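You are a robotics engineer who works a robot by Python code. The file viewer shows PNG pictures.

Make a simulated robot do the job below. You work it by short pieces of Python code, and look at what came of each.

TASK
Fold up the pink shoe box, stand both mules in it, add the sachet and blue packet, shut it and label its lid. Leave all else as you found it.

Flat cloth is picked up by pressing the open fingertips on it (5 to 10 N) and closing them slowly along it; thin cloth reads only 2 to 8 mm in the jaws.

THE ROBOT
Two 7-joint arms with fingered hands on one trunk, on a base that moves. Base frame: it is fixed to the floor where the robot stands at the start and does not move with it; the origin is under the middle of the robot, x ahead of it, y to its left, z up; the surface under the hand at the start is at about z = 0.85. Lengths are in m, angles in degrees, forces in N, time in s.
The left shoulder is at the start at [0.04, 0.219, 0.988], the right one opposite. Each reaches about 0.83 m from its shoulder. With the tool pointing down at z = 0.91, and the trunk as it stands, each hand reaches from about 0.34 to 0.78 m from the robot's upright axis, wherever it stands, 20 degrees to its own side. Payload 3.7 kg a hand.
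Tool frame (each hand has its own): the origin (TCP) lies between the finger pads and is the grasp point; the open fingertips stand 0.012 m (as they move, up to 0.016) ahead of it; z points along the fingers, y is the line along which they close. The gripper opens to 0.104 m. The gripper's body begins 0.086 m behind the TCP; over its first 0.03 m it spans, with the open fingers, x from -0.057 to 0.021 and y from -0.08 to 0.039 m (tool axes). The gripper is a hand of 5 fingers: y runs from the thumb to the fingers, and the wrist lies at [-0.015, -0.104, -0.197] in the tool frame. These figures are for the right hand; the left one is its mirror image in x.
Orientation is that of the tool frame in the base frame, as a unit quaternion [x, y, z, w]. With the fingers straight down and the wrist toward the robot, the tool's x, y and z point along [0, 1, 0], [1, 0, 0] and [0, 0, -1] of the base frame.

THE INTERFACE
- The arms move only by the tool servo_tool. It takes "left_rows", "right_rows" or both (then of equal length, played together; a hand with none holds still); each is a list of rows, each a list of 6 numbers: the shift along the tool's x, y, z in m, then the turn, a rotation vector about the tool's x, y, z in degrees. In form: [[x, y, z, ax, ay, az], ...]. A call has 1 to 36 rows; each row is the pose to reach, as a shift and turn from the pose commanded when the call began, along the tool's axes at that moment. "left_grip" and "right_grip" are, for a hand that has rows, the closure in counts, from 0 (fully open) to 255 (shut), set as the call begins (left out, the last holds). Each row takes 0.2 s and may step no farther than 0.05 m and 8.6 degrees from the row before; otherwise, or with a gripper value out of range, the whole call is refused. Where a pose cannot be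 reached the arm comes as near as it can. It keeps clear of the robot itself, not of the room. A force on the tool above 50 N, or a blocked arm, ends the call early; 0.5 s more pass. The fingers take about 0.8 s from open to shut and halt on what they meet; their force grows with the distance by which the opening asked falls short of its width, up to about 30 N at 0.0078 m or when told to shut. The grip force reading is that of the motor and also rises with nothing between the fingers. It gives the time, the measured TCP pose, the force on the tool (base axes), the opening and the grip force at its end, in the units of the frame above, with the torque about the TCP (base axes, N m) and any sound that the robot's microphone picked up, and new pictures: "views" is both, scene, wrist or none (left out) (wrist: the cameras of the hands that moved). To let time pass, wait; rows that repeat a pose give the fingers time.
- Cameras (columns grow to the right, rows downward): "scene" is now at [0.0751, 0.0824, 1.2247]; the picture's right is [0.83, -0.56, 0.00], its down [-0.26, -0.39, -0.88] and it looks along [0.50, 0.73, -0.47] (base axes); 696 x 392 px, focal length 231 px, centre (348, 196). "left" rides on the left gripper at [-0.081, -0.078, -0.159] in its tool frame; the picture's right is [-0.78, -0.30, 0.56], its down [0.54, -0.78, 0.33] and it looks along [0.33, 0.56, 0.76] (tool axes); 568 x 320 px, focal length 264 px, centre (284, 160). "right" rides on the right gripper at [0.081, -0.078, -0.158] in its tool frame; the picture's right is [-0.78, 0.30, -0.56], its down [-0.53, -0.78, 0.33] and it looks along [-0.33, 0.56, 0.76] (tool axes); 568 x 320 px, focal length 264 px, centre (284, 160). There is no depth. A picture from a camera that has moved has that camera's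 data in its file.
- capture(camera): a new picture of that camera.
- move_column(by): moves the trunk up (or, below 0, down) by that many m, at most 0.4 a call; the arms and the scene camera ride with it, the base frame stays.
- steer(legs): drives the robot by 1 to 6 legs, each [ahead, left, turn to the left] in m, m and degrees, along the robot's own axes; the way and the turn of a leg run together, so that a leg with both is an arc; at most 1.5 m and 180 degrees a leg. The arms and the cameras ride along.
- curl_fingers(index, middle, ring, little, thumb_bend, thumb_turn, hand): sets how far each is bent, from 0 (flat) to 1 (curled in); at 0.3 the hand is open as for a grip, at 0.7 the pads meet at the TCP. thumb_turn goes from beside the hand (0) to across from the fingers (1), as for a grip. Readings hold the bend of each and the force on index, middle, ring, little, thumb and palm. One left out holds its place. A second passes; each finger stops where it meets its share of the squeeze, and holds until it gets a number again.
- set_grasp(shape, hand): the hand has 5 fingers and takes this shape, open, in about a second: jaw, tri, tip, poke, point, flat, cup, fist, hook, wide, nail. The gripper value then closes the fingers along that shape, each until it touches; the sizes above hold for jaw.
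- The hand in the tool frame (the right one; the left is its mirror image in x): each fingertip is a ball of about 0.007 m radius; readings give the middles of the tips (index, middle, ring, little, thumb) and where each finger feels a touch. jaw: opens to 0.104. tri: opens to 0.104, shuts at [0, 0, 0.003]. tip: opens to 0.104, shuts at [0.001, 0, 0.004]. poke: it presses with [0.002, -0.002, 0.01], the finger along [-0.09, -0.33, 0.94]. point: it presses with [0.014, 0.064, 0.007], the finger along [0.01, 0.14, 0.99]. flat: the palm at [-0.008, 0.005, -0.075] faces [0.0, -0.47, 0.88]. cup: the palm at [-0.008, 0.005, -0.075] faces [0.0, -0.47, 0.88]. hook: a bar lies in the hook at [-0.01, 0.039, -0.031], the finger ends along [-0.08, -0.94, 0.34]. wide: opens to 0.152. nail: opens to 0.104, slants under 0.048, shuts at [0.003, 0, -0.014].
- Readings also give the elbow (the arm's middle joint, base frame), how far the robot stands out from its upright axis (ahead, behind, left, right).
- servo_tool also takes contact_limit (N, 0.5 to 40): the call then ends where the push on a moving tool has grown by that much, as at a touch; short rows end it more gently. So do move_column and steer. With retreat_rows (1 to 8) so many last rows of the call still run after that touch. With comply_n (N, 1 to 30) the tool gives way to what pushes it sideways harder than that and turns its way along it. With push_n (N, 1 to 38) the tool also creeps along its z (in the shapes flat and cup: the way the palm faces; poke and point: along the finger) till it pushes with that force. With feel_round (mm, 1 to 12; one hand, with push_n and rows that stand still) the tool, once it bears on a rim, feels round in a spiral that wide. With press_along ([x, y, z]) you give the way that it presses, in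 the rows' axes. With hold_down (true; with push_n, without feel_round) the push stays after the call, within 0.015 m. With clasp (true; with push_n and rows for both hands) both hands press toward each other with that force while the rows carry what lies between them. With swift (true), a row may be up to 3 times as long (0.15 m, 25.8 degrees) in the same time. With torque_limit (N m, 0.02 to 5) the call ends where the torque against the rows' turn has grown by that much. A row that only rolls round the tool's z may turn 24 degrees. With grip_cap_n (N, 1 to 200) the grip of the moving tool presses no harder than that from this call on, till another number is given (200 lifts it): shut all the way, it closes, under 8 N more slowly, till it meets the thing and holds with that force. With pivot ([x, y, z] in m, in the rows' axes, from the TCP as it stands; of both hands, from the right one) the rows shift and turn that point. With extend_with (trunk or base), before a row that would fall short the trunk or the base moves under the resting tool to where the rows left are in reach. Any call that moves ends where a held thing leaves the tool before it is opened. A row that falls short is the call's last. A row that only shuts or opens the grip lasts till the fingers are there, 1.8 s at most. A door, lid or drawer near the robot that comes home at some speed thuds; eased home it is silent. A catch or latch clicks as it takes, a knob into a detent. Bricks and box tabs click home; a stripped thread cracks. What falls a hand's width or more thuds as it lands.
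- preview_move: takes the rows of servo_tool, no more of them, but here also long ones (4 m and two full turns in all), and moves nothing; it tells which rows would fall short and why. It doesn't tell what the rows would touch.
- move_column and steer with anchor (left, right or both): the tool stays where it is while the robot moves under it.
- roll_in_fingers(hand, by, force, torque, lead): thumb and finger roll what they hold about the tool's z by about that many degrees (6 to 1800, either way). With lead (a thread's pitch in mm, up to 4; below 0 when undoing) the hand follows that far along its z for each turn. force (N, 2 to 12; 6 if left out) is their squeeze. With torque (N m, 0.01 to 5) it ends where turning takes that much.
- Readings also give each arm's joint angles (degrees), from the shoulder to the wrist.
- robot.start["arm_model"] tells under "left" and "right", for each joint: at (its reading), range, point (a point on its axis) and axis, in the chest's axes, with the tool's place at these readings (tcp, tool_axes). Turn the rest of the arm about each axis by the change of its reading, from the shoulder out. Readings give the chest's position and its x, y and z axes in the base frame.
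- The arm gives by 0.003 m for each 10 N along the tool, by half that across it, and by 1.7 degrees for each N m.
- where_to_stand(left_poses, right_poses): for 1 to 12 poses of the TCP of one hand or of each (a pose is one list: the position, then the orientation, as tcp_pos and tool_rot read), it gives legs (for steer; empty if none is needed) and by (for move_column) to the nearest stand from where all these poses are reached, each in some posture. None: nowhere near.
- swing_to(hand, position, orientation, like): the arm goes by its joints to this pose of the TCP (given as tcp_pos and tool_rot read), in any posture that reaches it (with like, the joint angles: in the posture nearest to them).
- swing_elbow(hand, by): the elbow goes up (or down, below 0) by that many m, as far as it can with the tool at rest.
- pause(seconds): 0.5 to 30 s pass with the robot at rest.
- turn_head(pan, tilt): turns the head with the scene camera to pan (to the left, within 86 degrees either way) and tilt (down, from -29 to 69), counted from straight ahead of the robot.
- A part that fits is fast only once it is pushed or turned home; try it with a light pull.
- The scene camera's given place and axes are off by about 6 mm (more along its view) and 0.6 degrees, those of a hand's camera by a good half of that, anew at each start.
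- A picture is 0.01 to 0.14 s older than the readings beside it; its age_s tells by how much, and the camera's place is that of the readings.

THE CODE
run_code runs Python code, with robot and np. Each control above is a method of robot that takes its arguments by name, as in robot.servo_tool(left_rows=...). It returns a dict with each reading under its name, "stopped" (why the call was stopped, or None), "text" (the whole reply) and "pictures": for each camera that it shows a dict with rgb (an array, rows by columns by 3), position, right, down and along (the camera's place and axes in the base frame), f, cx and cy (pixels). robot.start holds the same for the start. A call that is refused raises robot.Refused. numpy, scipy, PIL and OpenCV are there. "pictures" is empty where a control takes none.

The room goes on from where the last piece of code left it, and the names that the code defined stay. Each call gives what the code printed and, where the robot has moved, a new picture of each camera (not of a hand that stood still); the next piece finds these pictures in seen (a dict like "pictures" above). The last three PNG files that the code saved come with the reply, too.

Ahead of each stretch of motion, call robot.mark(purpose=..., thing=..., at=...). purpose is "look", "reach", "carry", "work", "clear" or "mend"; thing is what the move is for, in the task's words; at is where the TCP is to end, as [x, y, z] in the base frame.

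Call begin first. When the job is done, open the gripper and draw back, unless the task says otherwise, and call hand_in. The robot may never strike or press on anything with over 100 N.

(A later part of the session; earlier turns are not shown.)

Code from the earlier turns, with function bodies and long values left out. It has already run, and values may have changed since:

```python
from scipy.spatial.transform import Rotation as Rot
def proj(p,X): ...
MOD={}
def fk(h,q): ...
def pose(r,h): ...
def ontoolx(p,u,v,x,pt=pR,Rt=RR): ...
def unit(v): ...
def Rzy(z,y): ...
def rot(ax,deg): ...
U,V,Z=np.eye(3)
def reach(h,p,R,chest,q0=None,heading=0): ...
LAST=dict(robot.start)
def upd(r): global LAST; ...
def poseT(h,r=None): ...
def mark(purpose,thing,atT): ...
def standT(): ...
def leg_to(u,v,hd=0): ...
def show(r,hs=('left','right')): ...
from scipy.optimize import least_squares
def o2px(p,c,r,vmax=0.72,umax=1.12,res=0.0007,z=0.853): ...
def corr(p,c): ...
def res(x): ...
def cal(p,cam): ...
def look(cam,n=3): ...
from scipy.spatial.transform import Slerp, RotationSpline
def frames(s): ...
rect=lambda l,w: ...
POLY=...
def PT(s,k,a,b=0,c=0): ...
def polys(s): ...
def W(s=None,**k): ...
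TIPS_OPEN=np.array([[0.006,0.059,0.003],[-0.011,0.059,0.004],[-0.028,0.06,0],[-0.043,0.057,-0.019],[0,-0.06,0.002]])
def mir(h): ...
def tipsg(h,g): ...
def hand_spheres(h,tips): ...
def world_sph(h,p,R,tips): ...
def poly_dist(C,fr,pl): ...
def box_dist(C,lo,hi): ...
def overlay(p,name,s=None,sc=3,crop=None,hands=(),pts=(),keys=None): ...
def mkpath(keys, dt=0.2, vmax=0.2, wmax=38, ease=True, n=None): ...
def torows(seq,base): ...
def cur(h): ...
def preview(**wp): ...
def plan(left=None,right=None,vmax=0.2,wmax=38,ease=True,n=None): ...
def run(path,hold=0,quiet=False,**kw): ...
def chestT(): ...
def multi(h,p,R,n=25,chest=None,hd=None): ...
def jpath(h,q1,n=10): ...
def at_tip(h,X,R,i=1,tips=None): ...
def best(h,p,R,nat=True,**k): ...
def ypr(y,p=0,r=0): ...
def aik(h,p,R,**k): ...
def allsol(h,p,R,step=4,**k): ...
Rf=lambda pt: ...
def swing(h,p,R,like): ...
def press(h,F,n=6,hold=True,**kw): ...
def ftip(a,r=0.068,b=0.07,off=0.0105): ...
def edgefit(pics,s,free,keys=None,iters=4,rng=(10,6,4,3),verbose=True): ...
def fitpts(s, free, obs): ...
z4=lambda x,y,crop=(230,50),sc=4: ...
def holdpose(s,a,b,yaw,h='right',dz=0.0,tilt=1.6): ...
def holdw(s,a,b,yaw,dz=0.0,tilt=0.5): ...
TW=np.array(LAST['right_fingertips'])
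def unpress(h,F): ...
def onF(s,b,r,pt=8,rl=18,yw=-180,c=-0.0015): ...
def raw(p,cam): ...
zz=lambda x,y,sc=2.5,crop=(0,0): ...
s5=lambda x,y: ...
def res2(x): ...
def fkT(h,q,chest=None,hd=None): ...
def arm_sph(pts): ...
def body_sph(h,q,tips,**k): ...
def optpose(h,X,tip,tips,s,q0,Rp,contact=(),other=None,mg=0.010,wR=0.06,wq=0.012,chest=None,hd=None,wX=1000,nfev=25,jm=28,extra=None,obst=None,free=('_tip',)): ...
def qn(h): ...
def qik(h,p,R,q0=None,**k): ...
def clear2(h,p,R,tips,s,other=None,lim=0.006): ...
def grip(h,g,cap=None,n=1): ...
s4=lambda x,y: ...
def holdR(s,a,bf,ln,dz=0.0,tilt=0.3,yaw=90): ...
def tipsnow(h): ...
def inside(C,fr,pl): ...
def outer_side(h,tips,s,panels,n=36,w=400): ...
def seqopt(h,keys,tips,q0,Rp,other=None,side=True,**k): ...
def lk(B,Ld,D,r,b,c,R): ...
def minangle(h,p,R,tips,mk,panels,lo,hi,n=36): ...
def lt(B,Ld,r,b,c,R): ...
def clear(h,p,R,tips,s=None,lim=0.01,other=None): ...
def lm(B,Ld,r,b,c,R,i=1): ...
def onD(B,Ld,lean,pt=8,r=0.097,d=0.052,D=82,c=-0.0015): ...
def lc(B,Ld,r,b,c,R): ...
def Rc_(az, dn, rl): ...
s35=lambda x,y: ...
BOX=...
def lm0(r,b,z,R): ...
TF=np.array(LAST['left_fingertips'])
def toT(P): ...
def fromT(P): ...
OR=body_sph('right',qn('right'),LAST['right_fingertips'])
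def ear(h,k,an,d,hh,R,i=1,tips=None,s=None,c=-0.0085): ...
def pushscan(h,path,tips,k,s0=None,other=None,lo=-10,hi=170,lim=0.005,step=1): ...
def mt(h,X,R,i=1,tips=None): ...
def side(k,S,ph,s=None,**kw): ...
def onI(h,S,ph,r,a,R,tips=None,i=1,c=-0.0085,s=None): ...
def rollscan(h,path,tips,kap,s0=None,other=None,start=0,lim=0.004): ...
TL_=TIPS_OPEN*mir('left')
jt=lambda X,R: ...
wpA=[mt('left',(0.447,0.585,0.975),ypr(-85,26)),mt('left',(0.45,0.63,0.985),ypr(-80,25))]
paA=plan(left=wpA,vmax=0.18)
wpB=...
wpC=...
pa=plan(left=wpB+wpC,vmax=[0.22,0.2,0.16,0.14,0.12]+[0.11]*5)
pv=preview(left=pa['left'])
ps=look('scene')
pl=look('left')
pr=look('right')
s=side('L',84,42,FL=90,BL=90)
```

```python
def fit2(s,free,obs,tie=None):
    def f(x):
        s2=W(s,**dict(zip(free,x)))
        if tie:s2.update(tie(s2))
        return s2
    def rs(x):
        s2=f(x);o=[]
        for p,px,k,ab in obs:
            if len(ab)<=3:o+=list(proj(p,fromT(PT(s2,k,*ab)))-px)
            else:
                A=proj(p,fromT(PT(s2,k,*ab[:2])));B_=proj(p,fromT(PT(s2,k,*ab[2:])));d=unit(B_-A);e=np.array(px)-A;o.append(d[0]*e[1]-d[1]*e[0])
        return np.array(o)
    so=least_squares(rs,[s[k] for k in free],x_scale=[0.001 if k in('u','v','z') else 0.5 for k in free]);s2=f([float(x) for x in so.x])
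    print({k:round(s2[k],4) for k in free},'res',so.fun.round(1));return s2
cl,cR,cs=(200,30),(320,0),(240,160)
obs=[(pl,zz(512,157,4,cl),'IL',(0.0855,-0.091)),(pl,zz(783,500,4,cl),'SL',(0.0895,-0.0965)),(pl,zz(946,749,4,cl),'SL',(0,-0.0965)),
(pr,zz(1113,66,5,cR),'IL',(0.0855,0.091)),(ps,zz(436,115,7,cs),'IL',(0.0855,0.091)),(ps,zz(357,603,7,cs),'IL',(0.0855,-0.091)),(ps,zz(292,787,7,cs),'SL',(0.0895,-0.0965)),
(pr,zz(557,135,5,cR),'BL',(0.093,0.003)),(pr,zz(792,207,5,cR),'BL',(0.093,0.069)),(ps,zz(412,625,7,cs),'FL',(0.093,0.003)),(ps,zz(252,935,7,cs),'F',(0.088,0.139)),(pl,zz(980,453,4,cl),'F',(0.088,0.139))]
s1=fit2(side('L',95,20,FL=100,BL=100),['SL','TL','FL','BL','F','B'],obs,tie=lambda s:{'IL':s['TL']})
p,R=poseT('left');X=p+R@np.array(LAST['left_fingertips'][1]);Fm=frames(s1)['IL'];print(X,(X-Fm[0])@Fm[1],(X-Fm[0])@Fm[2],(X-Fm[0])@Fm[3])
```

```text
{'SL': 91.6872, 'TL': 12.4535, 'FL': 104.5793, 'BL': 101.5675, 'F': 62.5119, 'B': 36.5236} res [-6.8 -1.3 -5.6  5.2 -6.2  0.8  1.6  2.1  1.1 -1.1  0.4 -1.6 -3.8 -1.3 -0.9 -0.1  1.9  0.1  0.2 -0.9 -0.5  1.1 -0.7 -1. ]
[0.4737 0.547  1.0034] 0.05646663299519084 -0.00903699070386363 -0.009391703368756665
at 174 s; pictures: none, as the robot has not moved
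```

```python
BOX.update({k:s1[k] for k in('SL','TL','IL','FL','BL','F','B')});BOX['DR']=-7
TFR=TF*mir('left')
OL=body_sph('left',qn('left'),LAST['left_fingertips'])
rt=lambda X,R,i=0:at_tip('right',X,R,i,TFR)
def rd(B,d,r,c,R): return rt(PT(W(BOX,B=B),'DR',d,r,c),R)
wp=[rt((0.49,0.27,0.93),ypr(88,8)),rt((0.60,0.185,0.945),ypr(76,12)),rt((0.69,0.195,0.905),ypr(70,18)),rd(36.5,0.03,0.04,-0.03,ypr(70,18)),
    rd(50,0.028,0.045,-0.02,ypr(78,18)),rd(66,0.026,0.05,-0.013,ypr(88,16)),rd(83,0.024,0.055,-0.0095,ypr(97,14))]
unpress('right',25)
pa=plan(right=wp,vmax=[0.15,0.22,0.2,0.12,0.1,0.1,0.1])
q=qn('right')
for i,(p,R) in enumerate(pa['right']):
    a=minangle('right',p,R,TFR,lambda a:W(BOX,B=a),['DR','Lid','BR','B'],36,100) if i>9 else 36.5
    q2=qik('right',p,R,q);q=q if q2 is None else q2
    print(i,(p+R@TFR[0]).round(3),a,clear2('right',p,R,TFR,W(BOX,B=a),OL,0.012),None if q2 is None else q2.round(0))
print(clear('left',*poseT('left'),LAST['left_fingertips'],W(BOX,B=83,Lid=2),0.03))
```

```text
0 [0.453 0.322 0.87 ] 36.5 {'idx_tip>base': 9, 'mid_tip>base': 10, 'thumb>FR': 8, 'thumb_tip>FR': 4} [ 55.  65. -67. 113. 101. -56. -58.]
1 [0.463 0.305 0.9  ] 36.5 {} [ 60.  67. -69. 109. 110. -59. -61.]
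2 [0.478 0.285 0.921] 36.5 {} [ 66.  67. -73. 103. 118. -62. -65.]
3 [0.498 0.261 0.932] 36.5 {} [ 71.  68. -78.  97. 124. -64. -70.]
4 [0.534 0.224 0.939] 36.5 {} [ 67.  66. -70.  87. 125. -69. -73.]
5 [0.577 0.192 0.943] 36.5 {} [ 66.  62. -67.  75. 125. -73. -75.]
6 [0.618 0.185 0.943] 36.5 {} [ 65.  56. -62.  65. 123. -75. -77.]
7 [0.66  0.188 0.921] 36.5 {} [ 65.  47. -59.  50. 121. -76. -82.]
8 [0.689 0.195 0.905] 36.5 {} [ 64.  40. -55.  39. 119. -76. -86.]
9 [0.698 0.214 0.903] 36.5 {} [ 64.  38. -54.  39. 118. -75. -85.]
10 [0.704 0.245 0.902] 36 {'idx>DR': 9, 'idx_tip>DR': 9, 'mid>DR': 10} [ 63.  36. -52.  42. 114. -72. -81.]
11 [0.708 0.269 0.901] 38.0 {'idx>DR': 0, 'mid>DR': 3, 'ring>DR': 10, 'lit>DR': 12} [ 62.  34. -50.  45. 111. -70. -78.]
12 [0.705 0.274 0.905] 42.0 {'idx>DR': 1, 'mid>DR': 5} [ 63.  33. -51.  43. 112. -72. -79.]
13 [0.695 0.274 0.928] 52.0 {'idx>DR': -1, 'mid>DR': 6} [ 66.  33. -52.  42. 113. -77. -81.]
14 [0.682 0.274 0.947] 62.0 {'idx>DR': 0, 'mid>DR': 11} [ 69.  33. -53.  40. 114. -83. -83.]
15 [0.666 0.274 0.964] 70.0 {'idx>DR': 1} [ 72.  32. -54.  39. 113. -88. -84.]
16 [0.648 0.274 0.977] 77.0 {'idx>DR': 0} [ 73.  32. -54.  40. 113. -92. -85.]
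17 [0.627 0.275 0.988] 83.0 {'idx>DR': -2, 'idx_tip>DR': 9} [ 74.  33. -53.  43. 112. -96. -85.]
18 [0.616 0.275 0.993] 86.0 {'idx>DR': -2, 'idx_tip>DR': 6} [ 74.  34. -53.  45. 112. -98. -85.]
{'lit>DL': 23, 'palm>DL': 23, 'idx>IL': 20, 'idx_tip>IL': 2, 'mid>IL': 20, 'mid_tip>IL': 1, 'ring>IL': 23, 'ring_tip>IL': 4, 'lit_tip>IL': 22}
at 174 s; pictures: none, as the robot has not moved
```

```python
unpress('right',25)
w0=[at_tip('right',(0.462,0.31,0.895),ypr(90,3),0,TW),at_tip('right',(0.50,0.255,0.94),ypr(86,8),0,TW)]
mark('reach','back wall of the shoe box',rd(36.5,0.03,0.04,-0.03,ypr(70,22))[0])
r=run(plan(right=w0,vmax=0.18))
r=upd(robot.curl_fingers(index=0.05,middle=0.05,ring=0.05,little=0.03,thumb_bend=0.1,thumb_turn=0.0,hand='right'));show(r,['left','right'])
print(r['right_fingertips'],r['right_bend'])
ps=look('scene');pl=look('left')
overlay(ps,'s.png',BOX,sc=3.5,crop=(170,70,520,320))
overlay(pl,'l.png',BOX,sc=2.2)
```

```text
[right off target by 0.0057 m, 2.0 deg]
t 176.1 stopped None []
  right p [0.5015 0.1742 0.9094] z [-0.01  0.11 -0.99] y [0.07 0.99 0.11] F [-0.3  0.9 -0.2] open 0.1519 ff [0.0, 0.0, 0.1, 0.0, 0.1, 0.0] q [57.1, 64.8, -56.9, 97.4, 114.9, -72.5, -62.2]
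  >> ['left_touch: [-, [0.0102, 0.0733, -0.0096], -, -, -]', "right joints allow a turn about the tool's z of: [200.0, -130.0]"]
t 177.6 stopped None []
  left p [0.4588 0.599  0.9834] z [ 0.02 -0.39 -0.92] y [ 0.06 -0.92  0.39] F [-0.  -0.3  0. ] open 0.0944 ff [0.0, 0.4, 0.1, 0.0, 0.1, 0.0] q [32.2, 53.2, -17.7, 112.0, 111.6, -77.8, -46.8]
  right p [0.5014 0.1741 0.9095] z [-0.01  0.11 -0.99] y [0.07 0.99 0.11] F [-0.8 -0.2  0.4] open 0.1519 ff [0.1, 0.1, 0.0, 0.0, 0.0, 0.0] q [57.2, 64.8, -57.0, 97.5, 114.8, -72.5, -62.2]
[[0.01, 0.0909, -0.0185], [-0.0109, 0.0913, -0.008], [-0.0312, 0.0914, -0.0179], [-0.0522, 0.0755, -0.035], [0.045, -0.0719, -0.0117]] [0.05, 0.11, 0.06, 0.01, 0.22, 0.67]
at 181 s; pictures: scene, right, s.png, l.png
```

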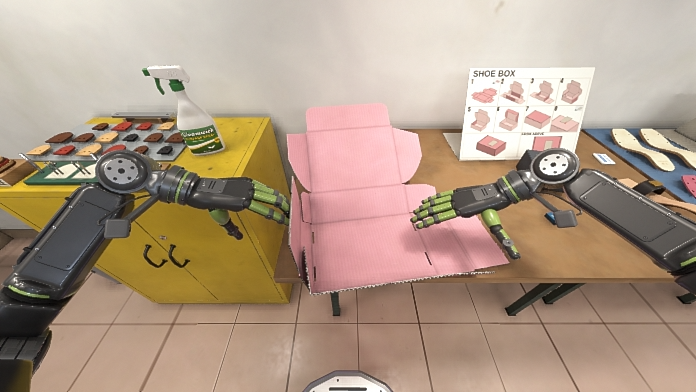

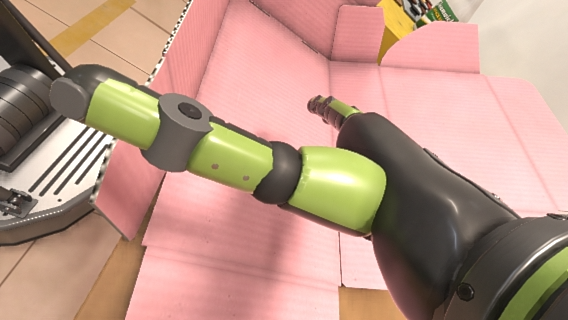

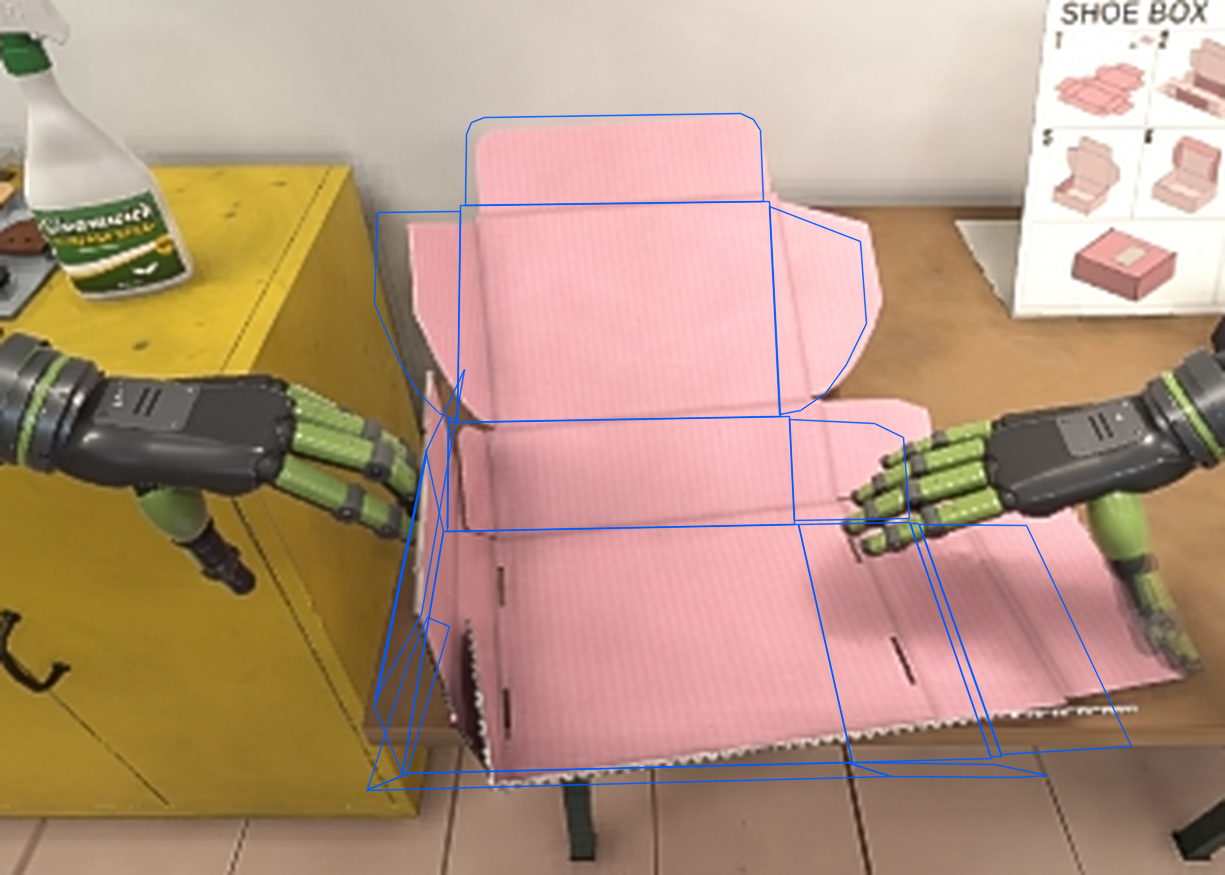

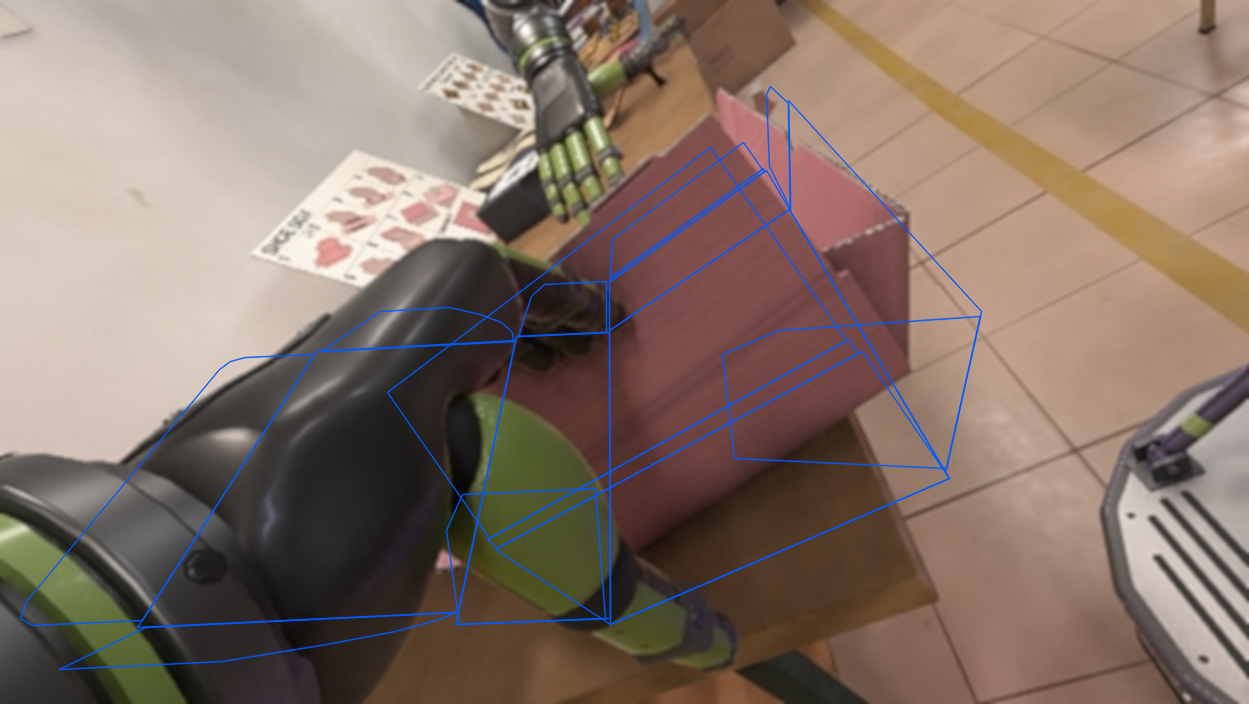

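```python
ps=look('scene');pl=look('left');pr=look('right')
overlay(ps,'s.png',None,sc=4.5,crop=(265,95,530,310))
overlay(pl,'l.png',None,sc=4,crop=(200,30,500,310))
overlay(pr,'r.png',None,sc=2.4)
print(tipsnow('right'))
```

```text
[[ 0.0113  0.0916 -0.0197]
 [-0.0103  0.1    -0.0141]
 [-0.0299  0.0931 -0.0202]
 [-0.0523  0.0754 -0.0365]
 [ 0.1085 -0.0429 -0.0879]]
at 189 s; pictures: scene, s.png, l.png, r.png
```

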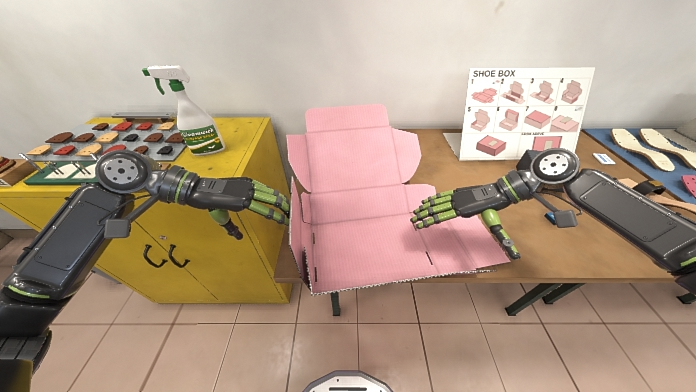

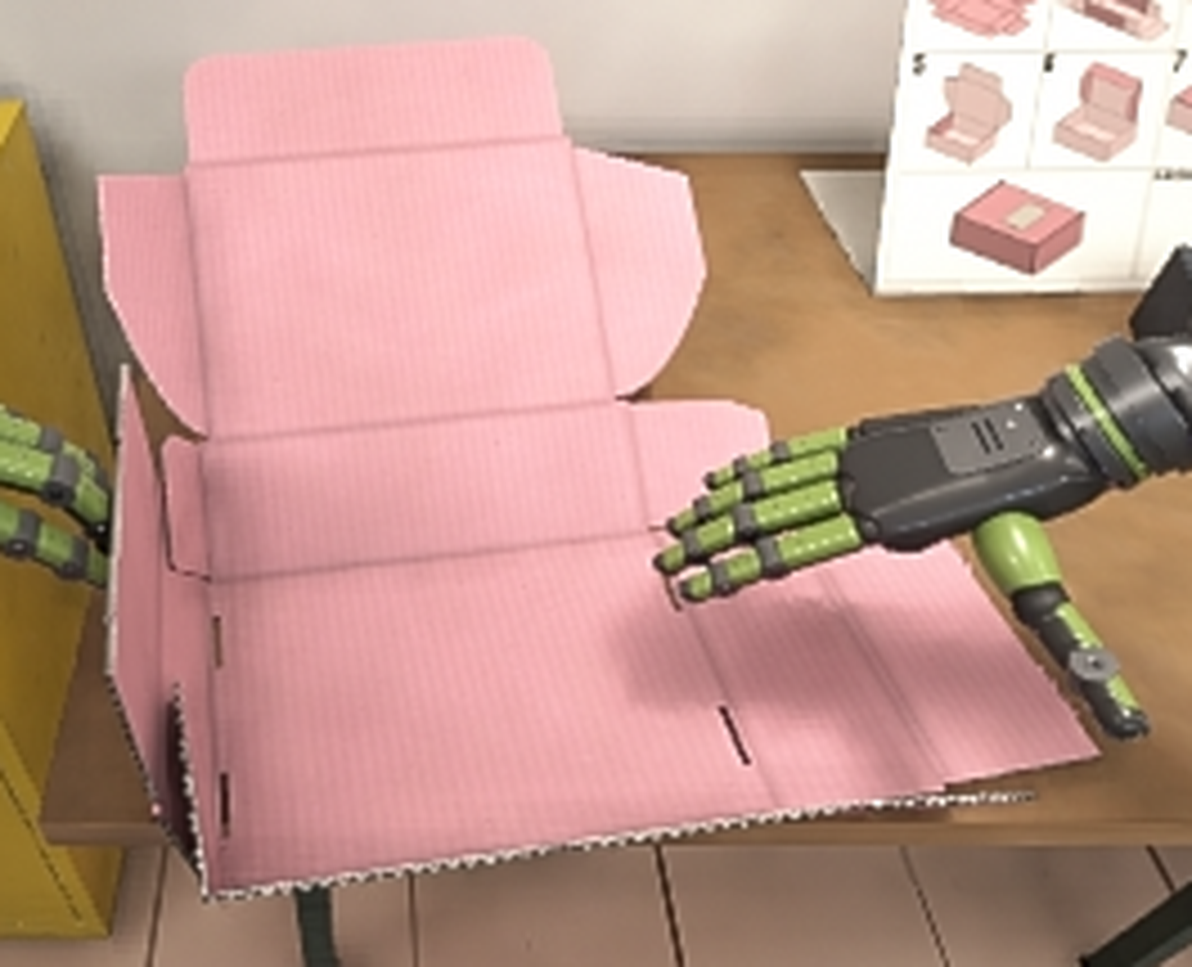

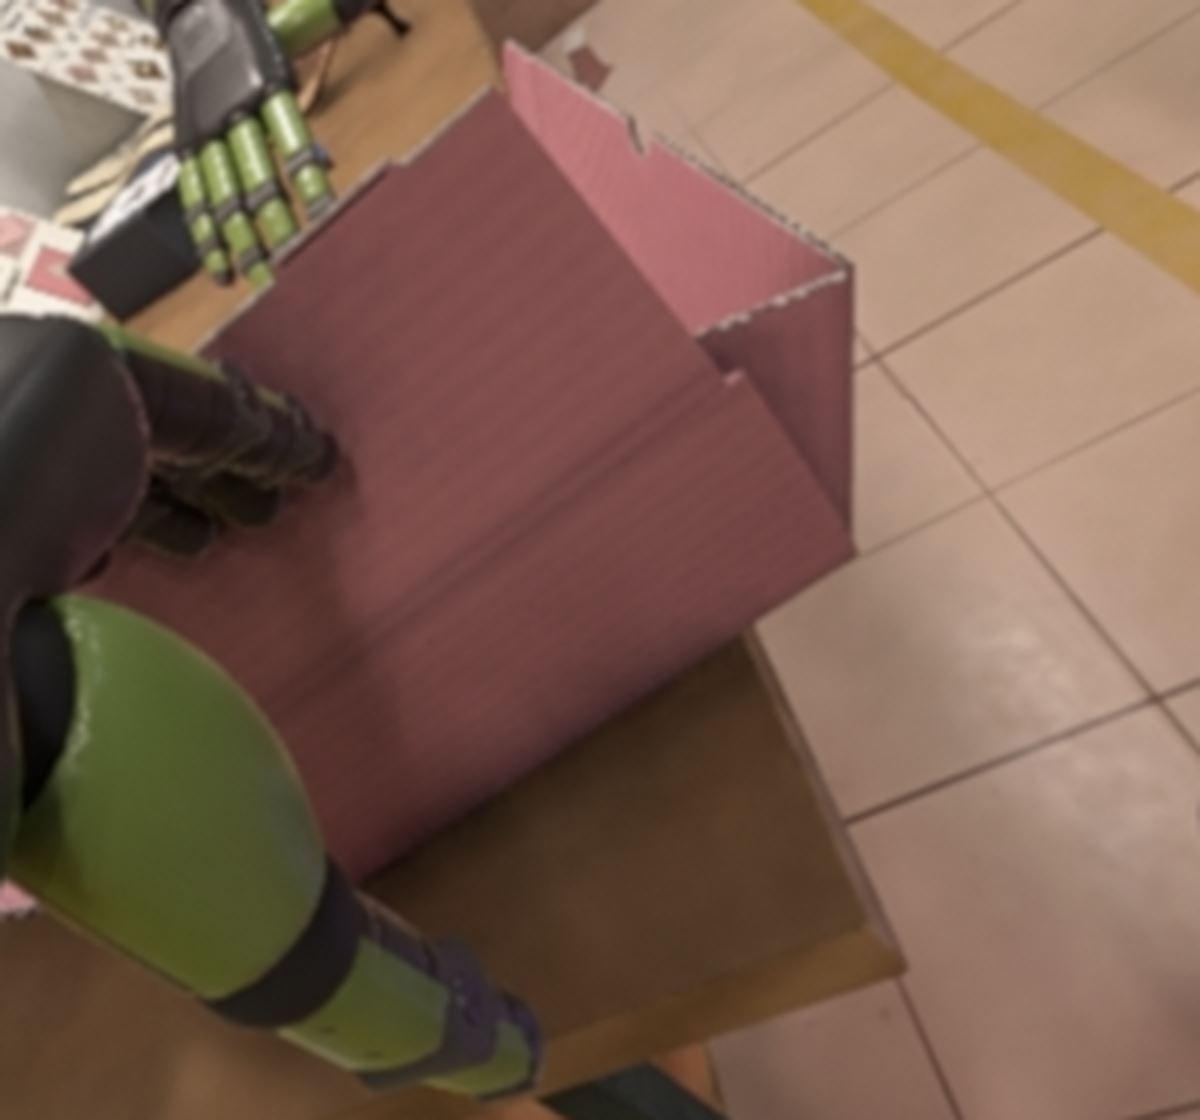

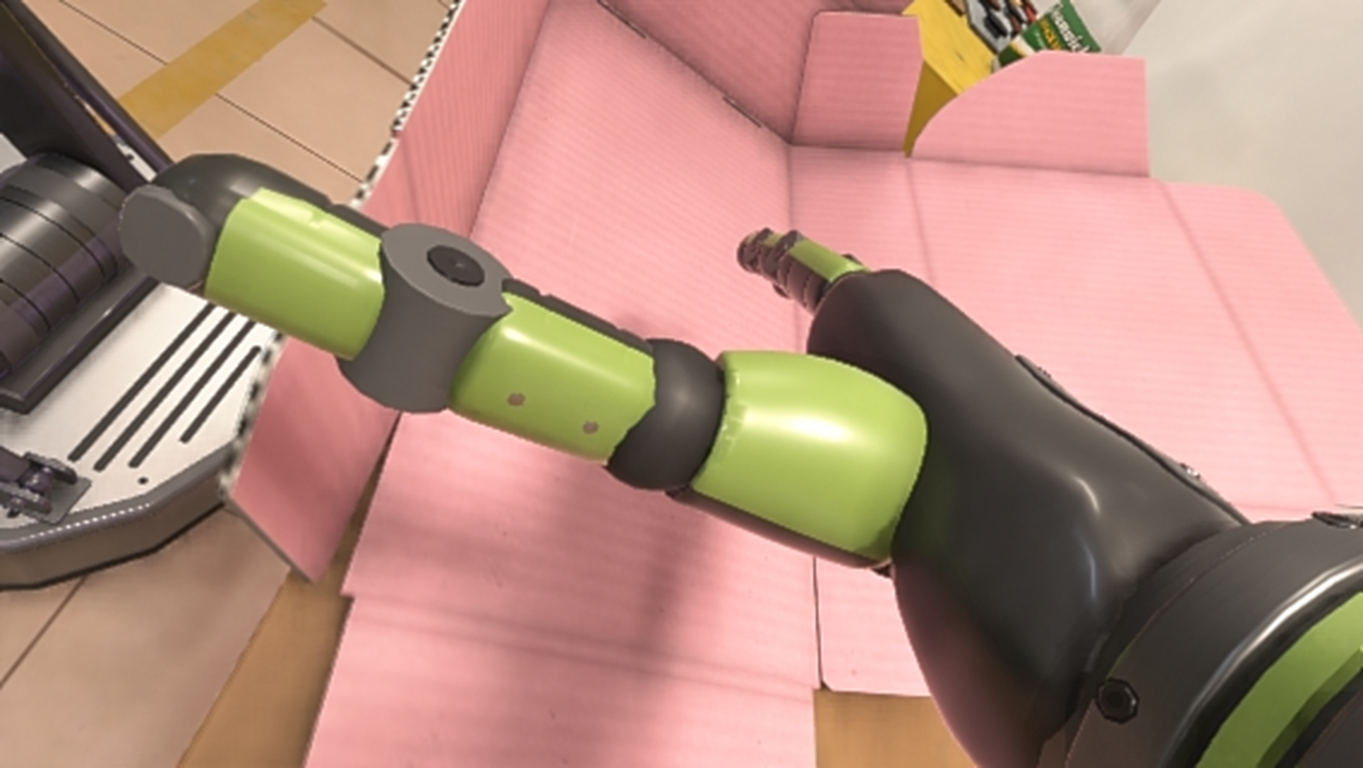

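```python
TFR=tipsnow('right')
cs=(265,95);S_=lambda x,y:zz(x,y,4.5,cs);L_=lambda x,y:zz(x,y,4,(200,30));R_=lambda x,y:zz(x,y,2.4)
obs=[(ps,S_(212,581),'base',(0.0965,0.141)),(ps,S_(649,528),'base',(0.0965,-0.141)),(ps,S_(1101,753),'IR',(0.0855,-0.091)),(ps,S_(945,790),'SR',(0.0895,-0.0965)),
(ps,S_(205,896),'F',(0.088,0.139)),(ps,S_(123,366),'IL',(0.0855,0.091)),(ps,S_(110,672),'IL',(0.0855,-0.091)),(ps,S_(155,810),'SL',(0.0895,-0.0965)),
(ps,S_(207,440),'B',(0.088,0.135)),(ps,S_(618,399),'B',(0.088,-0.135)),(ps,S_(189,166),'Lid',(0.187,0.129)),(ps,S_(568,138),'Lid',(0.187,-0.129)),
(ps,S_(100,178),'DL',(0.08,0.154)),(ps,S_(689,175),'DR',(0.08,0.154)),(ps,S_(707,270),'DR',(0.08,0.081)),(ps,S_(172,568),'BL',(0.093,0.003)),(ps,S_(178,686),'FL',(0.093,0.069)),
(pl,L_(493,88),'IL',(0.0855,-0.091)),(pl,L_(742,371),'SL',(0.0895,-0.0965)),(pl,L_(857,551),'SL',(0,-0.0965)),(pl,L_(851,265),'F',(0.088,0.139)),
(pr,R_(790,145),'base',(0.0965,0.141)),(pr,R_(815,13),'BL',(0.093,0.003)),(pr,R_(1145,58),'DL',(0.08,0.154)),(pr,R_(343,595),'SR',(0.0895,-0.0965)),(pr,R_(315,582),'FR',(0.093,0.003)),(pr,R_(822,688),'BR',(0.093,0.003))]
s1=fit2(W(BOX,v=0.38,yaw=7,SL=75),['u','v','yaw','SL','TL','FL','BL','F','B','Lid','DL','DR','FR','BR'],obs,tie=lambda s:{'IL':s['TL']})
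overlay(ps,'s.png',s1,sc=4.5,crop=(265,95,530,310))
print([PT(s1,'SR',*x).round(3) for x in POLY['SR']],[PT(s1,'IR',*x).round(3) for x in POLY['IR']])
print(show(LAST,['left']))
```

```text
{'u': 0.4962, 'v': 0.3746, 'yaw': 8.2448, 'SL': 80.4578, 'TL': 3.8684, 'FL': 84.3564, 'BL': 82.0927, 'F': 64.9595, 'B': 34.1485, 'Lid': -2.2044, 'DL': 51.3005, 'DR': 1.0341, 'FR': -3.9901, 'BR': -2.8366} res [-0.6 -0.3  0.2  0.1 -1.3  0.2 -1.4 -0.6  1.3  1.8  0.6 -0.3  1.   3.2  1.5  1.  -0.3 -0.1  0.2 -0.4  0.1  0.6 -1.   0.5 -0.9 -0.7 -0.4 -0.4  0.1
  0.3  0.6 -0.7 -0.1 -0.4  3.4 -2.  -1.8  2.5 -2.8  3.6 -0.1  3.6 -0.5 -0.1  0.1 -1.2  0.3 -0.3 -1.1 -0.9 -0.4  2.   0.2  0.4]
[array([0.421, 0.22 , 0.852]), array([0.434, 0.131, 0.852]), array([0.625, 0.159, 0.852]), array([0.612, 0.247, 0.852])] [array([0.437, 0.125, 0.852]), array([0.453, 0.04 , 0.852]), array([0.633, 0.067, 0.852]), array([0.624, 0.152, 0.852])]
t 177.6 stopped None []
  left p [0.4588 0.599  0.9834] z [ 0.02 -0.39 -0.92] y [ 0.06 -0.92  0.39] F [-0.  -0.3  0. ] open 0.0944 ff [0.0, 0.4, 0.1, 0.0, 0.1, 0.0] q [32.2, 53.2, -17.7, 112.0, 111.6, -77.8, -46.8]
None
at 191 s; pictures: scene, s.png
```

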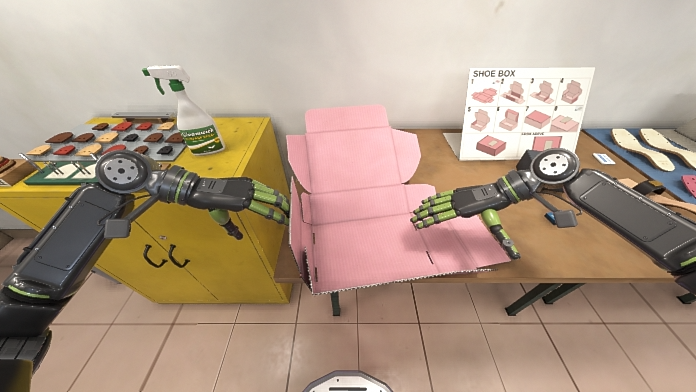

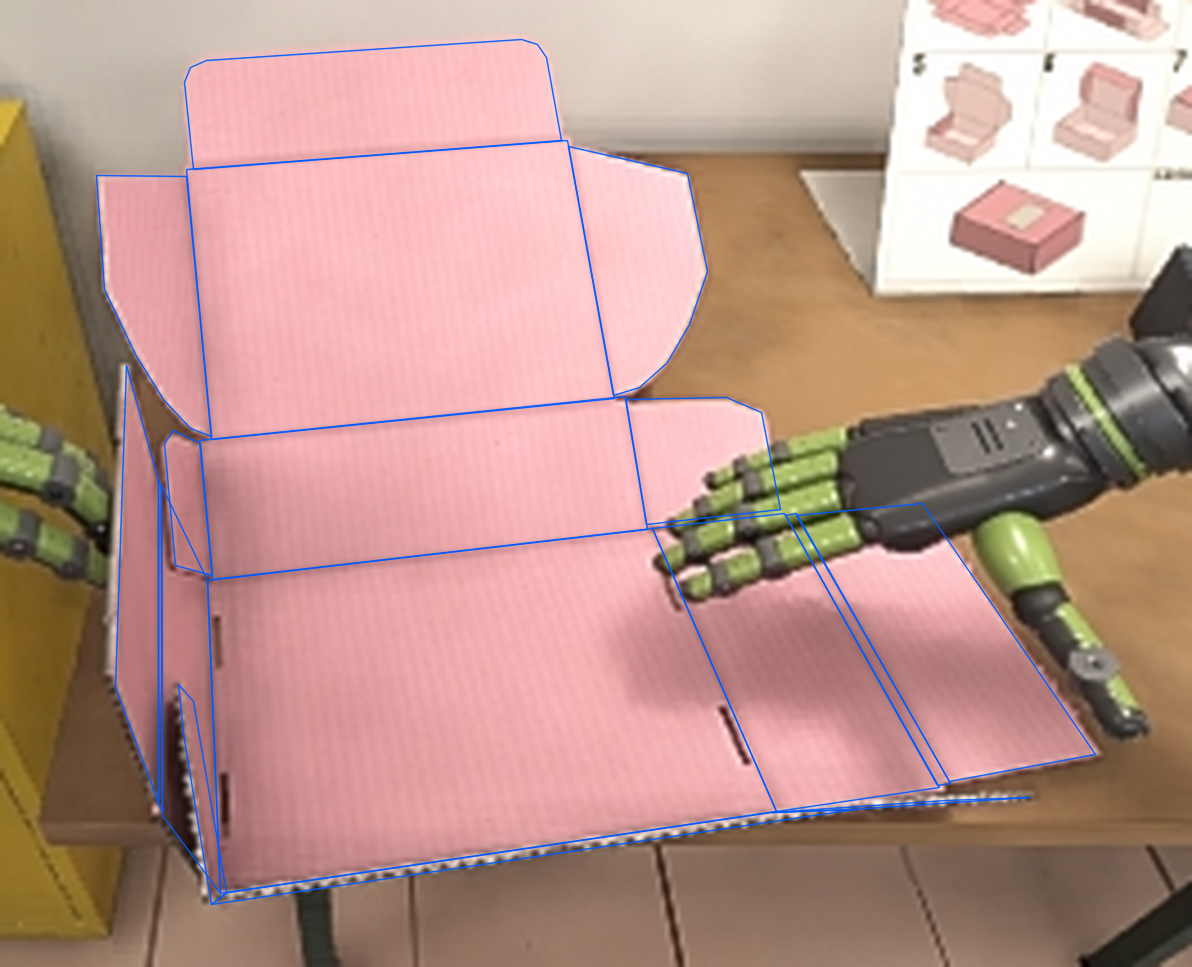

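```python
BOX.update({k:v for k,v in s1.items()})
def pinF(F,b,hh,pt,yw=0,rl=0,s=None):
    s=s or BOX;return (PT(W(s,F=F),'F',hh,b),rot(Z,s['yaw']+yw)@rot(U,rl)@ypr(0,pt))
for b in(-0.1,-0.05):
 for yw in(0,15):
  for rl in(0,20,40):
    o=[]
    for pt in(0,-15,-30):
        o.append([best('right',*pinF(F,b,0.066,pt,yw,rl))[0] for F in(65,88)])
    print(b,yw,rl,o)
print(best('right',*pinF(88,-0.1,0.066,-15,0,20)),best('right',*pinF(88,-0.1,0.066,-15,0,40)),pinF(88,-0.1,0.066,-15,0,40))
```

```text
-0.1 0 0 [[-1, -1], [1, 6], [13, 19]]
-0.1 0 20 [[-1, -1], [4, 9], [16, 21]]
-0.1 0 40 [[2, 6], [12, 16], [22, 27]]
-0.1 15 0 [[-1, -1], [2, 8], [14, 19]]
-0.1 15 20 [[1, 5], [10, 15], [20, 26]]
-0.1 15 40 [[11, 15], [20, 24], [30, 35]]
-0.05 0 0 [[-1, -1], [2, 7], [14, 19]]
-0.05 0 20 [[-1, -1], [2, 7], [14, 19]]
-0.05 0 40 [[-1, 2], [7, 12], [18, 23]]
-0.05 15 0 [[-1, -1], [3, 8], [15, 20]]
-0.05 15 20 [[-1, 2], [7, 12], [19, 24]]
-0.05 15 40 [[6, 10], [15, 20], [26, 32]]
(9, array([ 87.,  71., -95., 135.,  75., -58.,  63.]), array([ 0.23, -0.09,  1.14])) (16, array([ 38.,  76., -49., 128.,  93., -47.,  40.]), array([ 0.17, -0.1 ,  1.09])) (array([0.4128, 0.2615, 0.9185]), array([[-0.1099,  0.9321, -0.3452],
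       [ 0.7581,  0.3032,  0.5774],
       [ 0.6428, -0.1983, -0.7399]]))
at 191 s; pictures: none, as the robot has not moved
```

```python
gp,gR=pinF(66,-0.095,0.068,-14,8,35)
print(gp,best('right',gp,gR),best('right',*pinF(88,-0.095,0.068,-16,8,35)))
wp=[(np.array([0.47,0.175,0.975]),Slerp([0,1],Rot.from_matrix([cur('right')[1],gR]))(0.4).as_matrix()),(gp-gR[:,2]*0.075+[0.012,0,0],gR)]
pa=plan(right=wp,vmax=0.15)
def scan(h,path,tips,s=None,other=None,lim=0.012,step=1):
    q=qn(h);m=MOD[h]['rng']
    for i,(p,R) in enumerate(path[h]):
        q2=qik(h,p,R,q);q=q if q2 is None else q2
        if i%step==0 or i==len(path[h])-1:print(i,p.round(3),clear2(h,p,R,tips,s or BOX,other,lim),None if q2 is None else (q2.round(0),int(np.minimum(q2-m[:,0],m[:,1]-q2).min())))
OL=body_sph('left',qn('left'),LAST['left_fingertips'])
scan('right',pa,TIPS_OPEN,other=OL)
pb=mkpath({'right':[wp[-1],(gp,gR)]},vmax=0.1);scan('right',pb,tipsg('right',60),other=OL)
print(clear2('right',gp,gR,tipsg('right',245),BOX,OL,0.012))
pv=preview(right=pa['right']+pb['right'])
```

```text
[0.387  0.2628 0.9146] (12, array([ 59.,  79., -71., 132.,  94., -46.,  36.]), array([ 0.18, -0.1 ,  1.11])) (18, array([ 68.,  74., -78., 126.,  98., -49.,  34.]), array([ 0.21, -0.09,  1.11]))
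0 [0.497 0.174 0.922] {} (array([ 55.,  64., -52.,  98., 113., -74., -56.]), 40)
1 [0.489 0.174 0.945] {} (array([ 56.,  66., -51., 101., 114., -75., -47.]), 40)
2 [0.481 0.175 0.963] {} (array([ 57.,  68., -50., 103., 115., -75., -38.]), 40)
3 [0.473 0.175 0.974] {} (array([ 56.,  70., -48., 105., 115., -74., -30.]), 39)
4 [0.466 0.176 0.975] {} (array([ 53.,  71., -45., 107., 114., -73., -22.]), 37)
5 [0.459 0.18  0.975] {} (array([ 49.,  72., -41., 109., 113., -72., -13.]), 35)
6 [0.452 0.187 0.975] {} (array([ 46.,  72., -38., 112., 111., -71.,  -4.]), 32)
7 [0.445 0.197 0.975] {} (array([ 42.,  72., -34., 115., 109., -70.,   5.]), 29)
8 [0.438 0.209 0.975] {} (array([ 39.,  72., -32., 118., 106., -69.,  16.]), 26)
9 [0.431 0.222 0.974] {} (array([ 37.,  71., -30., 121., 102., -69.,  26.]), 23)
10 [0.428 0.228 0.974] {} (array([ 36.,  71., -29., 122., 101., -69.,  31.]), 21)
0 [0.424 0.232 0.968] {} (array([ 60.,  78., -60., 124., 106., -58.,  29.]), 20)
1 [0.415 0.239 0.956] {} (array([ 54.,  78., -56., 126., 103., -56.,  31.]), 18)
2 [0.407 0.246 0.944] {} (array([ 49.,  78., -53., 128., 100., -55.,  32.]), 16)
3 [0.399 0.253 0.932] {} (array([ 44.,  77., -50., 129.,  96., -54.,  34.]), 14)
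4 [0.391 0.26  0.92 ] {} (array([ 39.,  77., -48., 131.,  93., -53.,  36.]), 12)
5 [0.387 0.263 0.915] {} (array([ 37.,  76., -47., 132.,  91., -52.,  37.]), 12)
{'idx_tip>F': -1, 'mid_tip>F': -4, 'ring_tip>F': -3, 'lit_tip>F': 4, 'thumb>F': 0, 'thumb_tip>F': 0, 'lit_tip>FR': 6}
every row is in reach
right fingertips at the last pose, as now bent (base frame): [[0.302, 0.471, 0.918], [0.315, 0.465, 0.9], [0.325, 0.446, 0.895], [0.334, 0.416, 0.898], [0.201, 0.412, 1.055]]
at 194 s; pictures: scene
```

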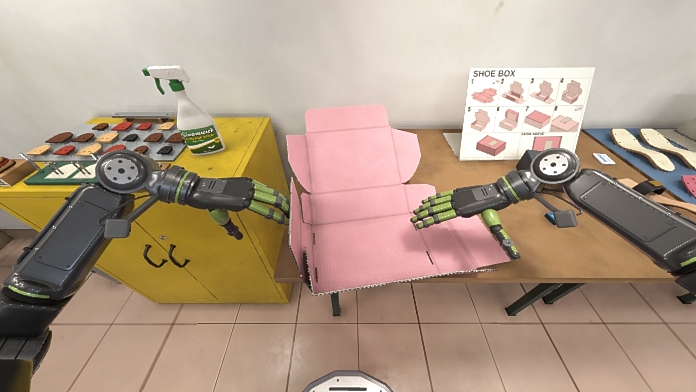

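```python
gp,gR=pinF(77,-0.095,0.068,-12,8,35)
pre=(gp-gR[:,2]*0.07+[0.0,0,0],gR)
wp=[(np.array([0.47,0.175,0.975]),Slerp([0,1],Rot.from_matrix([cur('right')[1],gR]))(0.4).as_matrix()),pre]
pa=plan(right=wp,vmax=0.15,wmax=30)
mark('reach','front wall of the shoe box',gp)
r=run(pa,right_grip=40,grip_cap_n=15)
print(r['right_shape'],r['right_fingertips'],r['right_bend'])
```

```text
t 197.7 stopped None []
  right p [0.4217 0.2311 0.9749] z [-0.35  0.49 -0.8 ] y [ 0.91  0.39 -0.16] F [-0.1 -0.7 -0.5] open 0.1281 ff [0.1, 0.0, 0.0, 0.0, 0.1, 0.0] q [60.7, 80.8, -60.0, 125.3, 106.6, -55.1, 29.1]
  >> ['left_touch: [-, [0.0121, 0.0733, -0.0095], -, -, -]', "right joints allow a turn about the tool's z of: [180.0, -190.0]"]
wide [[0.0062, 0.0699, -0.0042], [-0.0113, 0.071, -0.0031], [-0.0273, 0.0715, -0.0071], [-0.0429, 0.0682, -0.0281], [0.0001, -0.0724, -0.0048]] [0.24, 0.23, 0.22, 0.15, 0.0, 1.0]
at 198 s; pictures: scene, right
```

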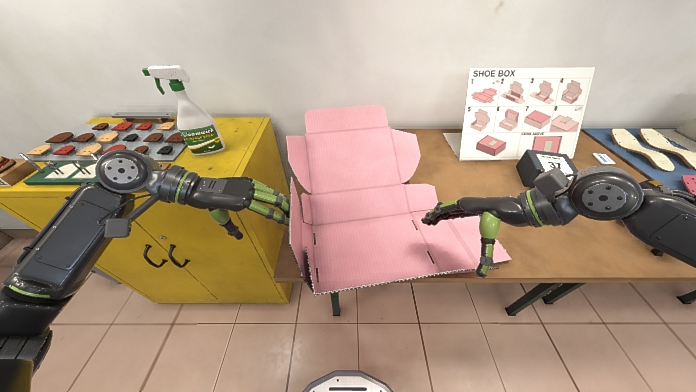

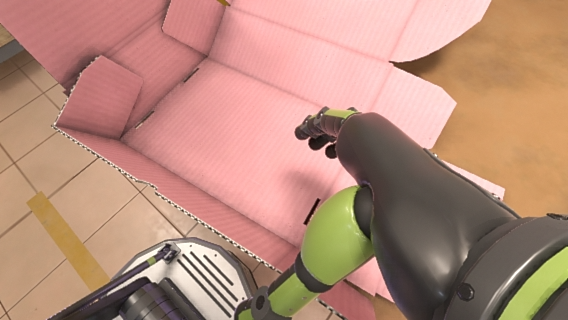

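```python
ps=look('scene',2);pr=look('right',2)
overlay(ps,'s.png',BOX,sc=4.5,crop=(265,95,530,310))
overlay(pr,'r.png',BOX,sc=2.4)
```

```text
at 202 s; pictures: s.png, r.png
```

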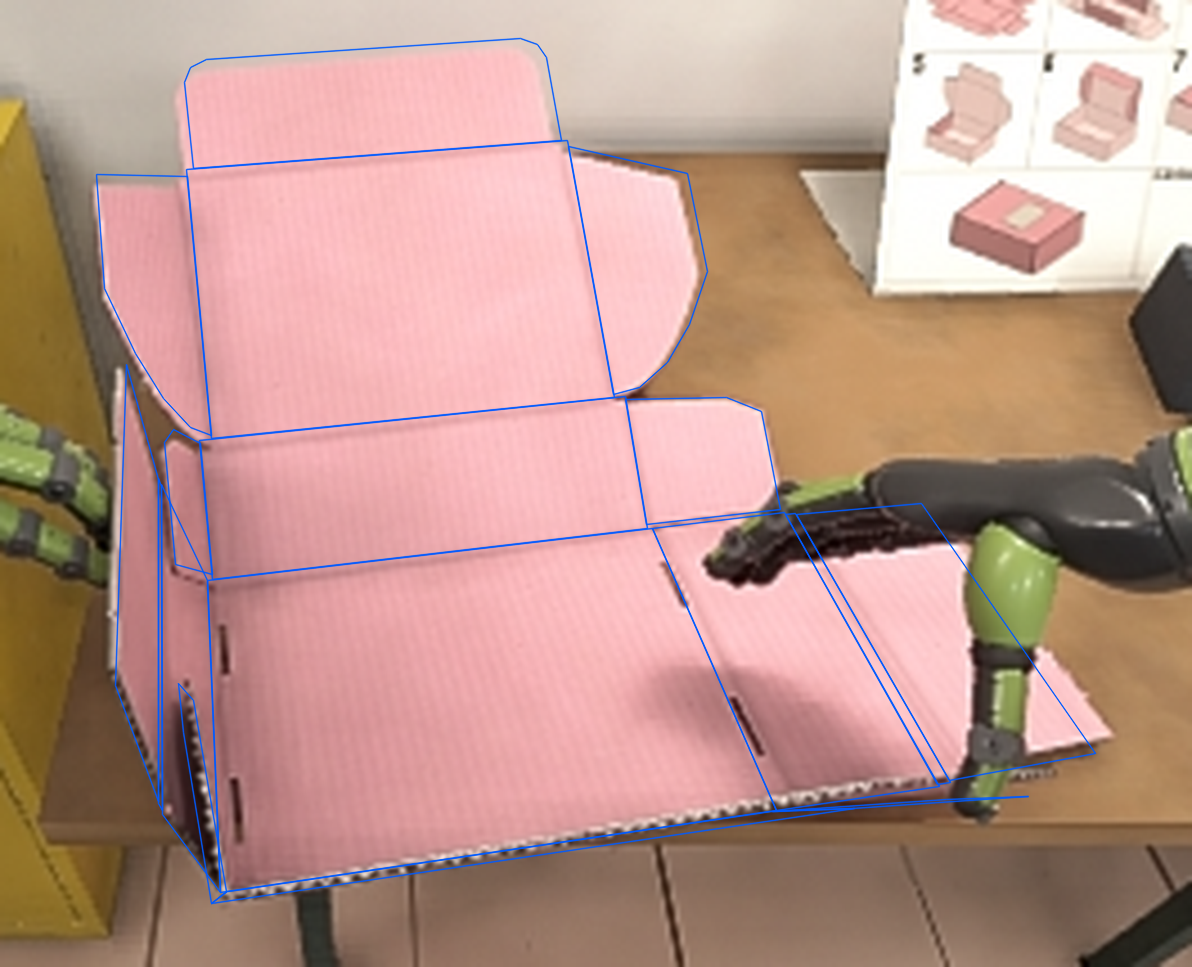

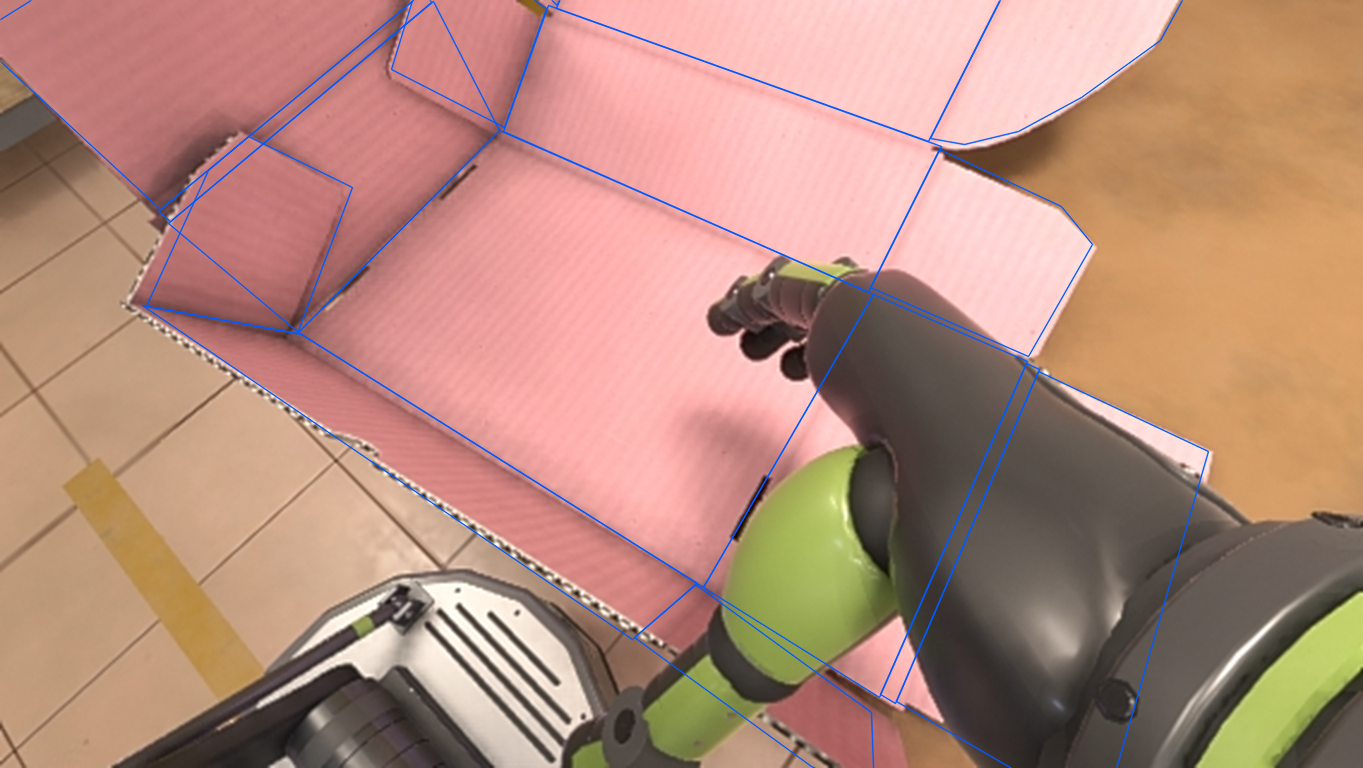

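```python
BOX.update(u=0.4985,v=0.3705,yaw=9.8,B=33,SL=79)
gp,gR=pinF(77,-0.095,0.068,-12,7,35)
r=run(plan(right=[(gp,gR)],vmax=0.12),right_grip=100)
r=grip('right',255,15)
mark('work','front wall of the shoe box',pinF(88,-0.095,0.068,-10,7,35)[0])
p1,R1=pinF(88,-0.095,0.068,-8,7,35)
r=run(plan(right=[(p1,R1)],n=4),hold=1,push_n=4,hold_down=True)
print(r['right_fingertips'],r['right_finger forces'])
ps=look('scene',2);pr=look('right',2);pl=look('left',2)
s=W(BOX,F=88)
overlay(ps,'s.png',s,sc=4.5,crop=(265,95,530,310))
overlay(pl,'l.png',s,sc=2.4)
overlay(pr,'r.png',s,sc=2.4)
```

```text
t 204.9 stopped None []
  right p [0.4031 0.2597 0.9198] z [-0.36  0.48 -0.8 ] y [ 0.9   0.4  -0.17] F [ 0.1 -0.5  0.2] open 0.0941 ff [0.0, 0.0, 0.1, 0.0, 0.1, 0.0] q [53.9, 78.7, -64.9, 129.5, 95.2, -46.4, 33.3]
  >> ['left_touch: [-, [0.0115, 0.073, -0.0088], -, -, -]', "right joints allow a turn about the tool's z of: [180.0, -200.0]"]
t 210.7 stopped None []
  right p [0.4031 0.2594 0.92  ] z [-0.36  0.48 -0.8 ] y [ 0.9   0.4  -0.17] F [ 0.5 -0.3 -0.6] open 0.0215 ff [0.0, 0.1, 0.0, 0.1, 0.0, 0.1] q [53.9, 78.7, -64.9, 129.5, 95.2, -46.4, 33.3]
    0.2 [[0.0058, 0.0203, 0.0041], [-0.0109, 0.003, 0.0045], [-0.0273, 0.0031, -0.0006], [-0.0419, 0.0059, -0.0119], [0.0003, -0.0298, 0.0026]] None
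  [right off target by 0.0084 m, 0.4 deg]
t 212.5 stopped None []
  right p [0.4135 0.2652 0.915 ] z [-0.29  0.5  -0.81] y [ 0.93  0.36 -0.11] F [ 0.9 -0.6 -0.9] open 0.002 ff [7.3, 6.3, 0.7, 0.1, 12.8, 0.0] q [52.6, 78.3, -65.5, 130.5, 88.7, -42.1, 37.5]
  >> ['left_touch: [-, [0.0115, 0.0728, -0.0099], -, -, -]', 'right_touch: [[0.004, -0.0056, 0.003], [-0.0051, -0.0051, 0.0074], [-0.0274, -0.0083, -0.0003], -, [0.0012, -0.0099, 0.0005]]', "right joints allow a turn about the tool's z of: [130.0, -200.0]"]
[[0.005, -0.0014, 0.001], [-0.008, -0.0025, 0.0028], [-0.0272, -0.0031, -0.0003], [-0.0422, 0.002, -0.0112], [0.0005, -0.0155, 0.0027]] [7.3, 6.3, 0.7, 0.1, 12.8, 0.0]
at 216 s; pictures: scene, right, s.png, l.png, r.png
```

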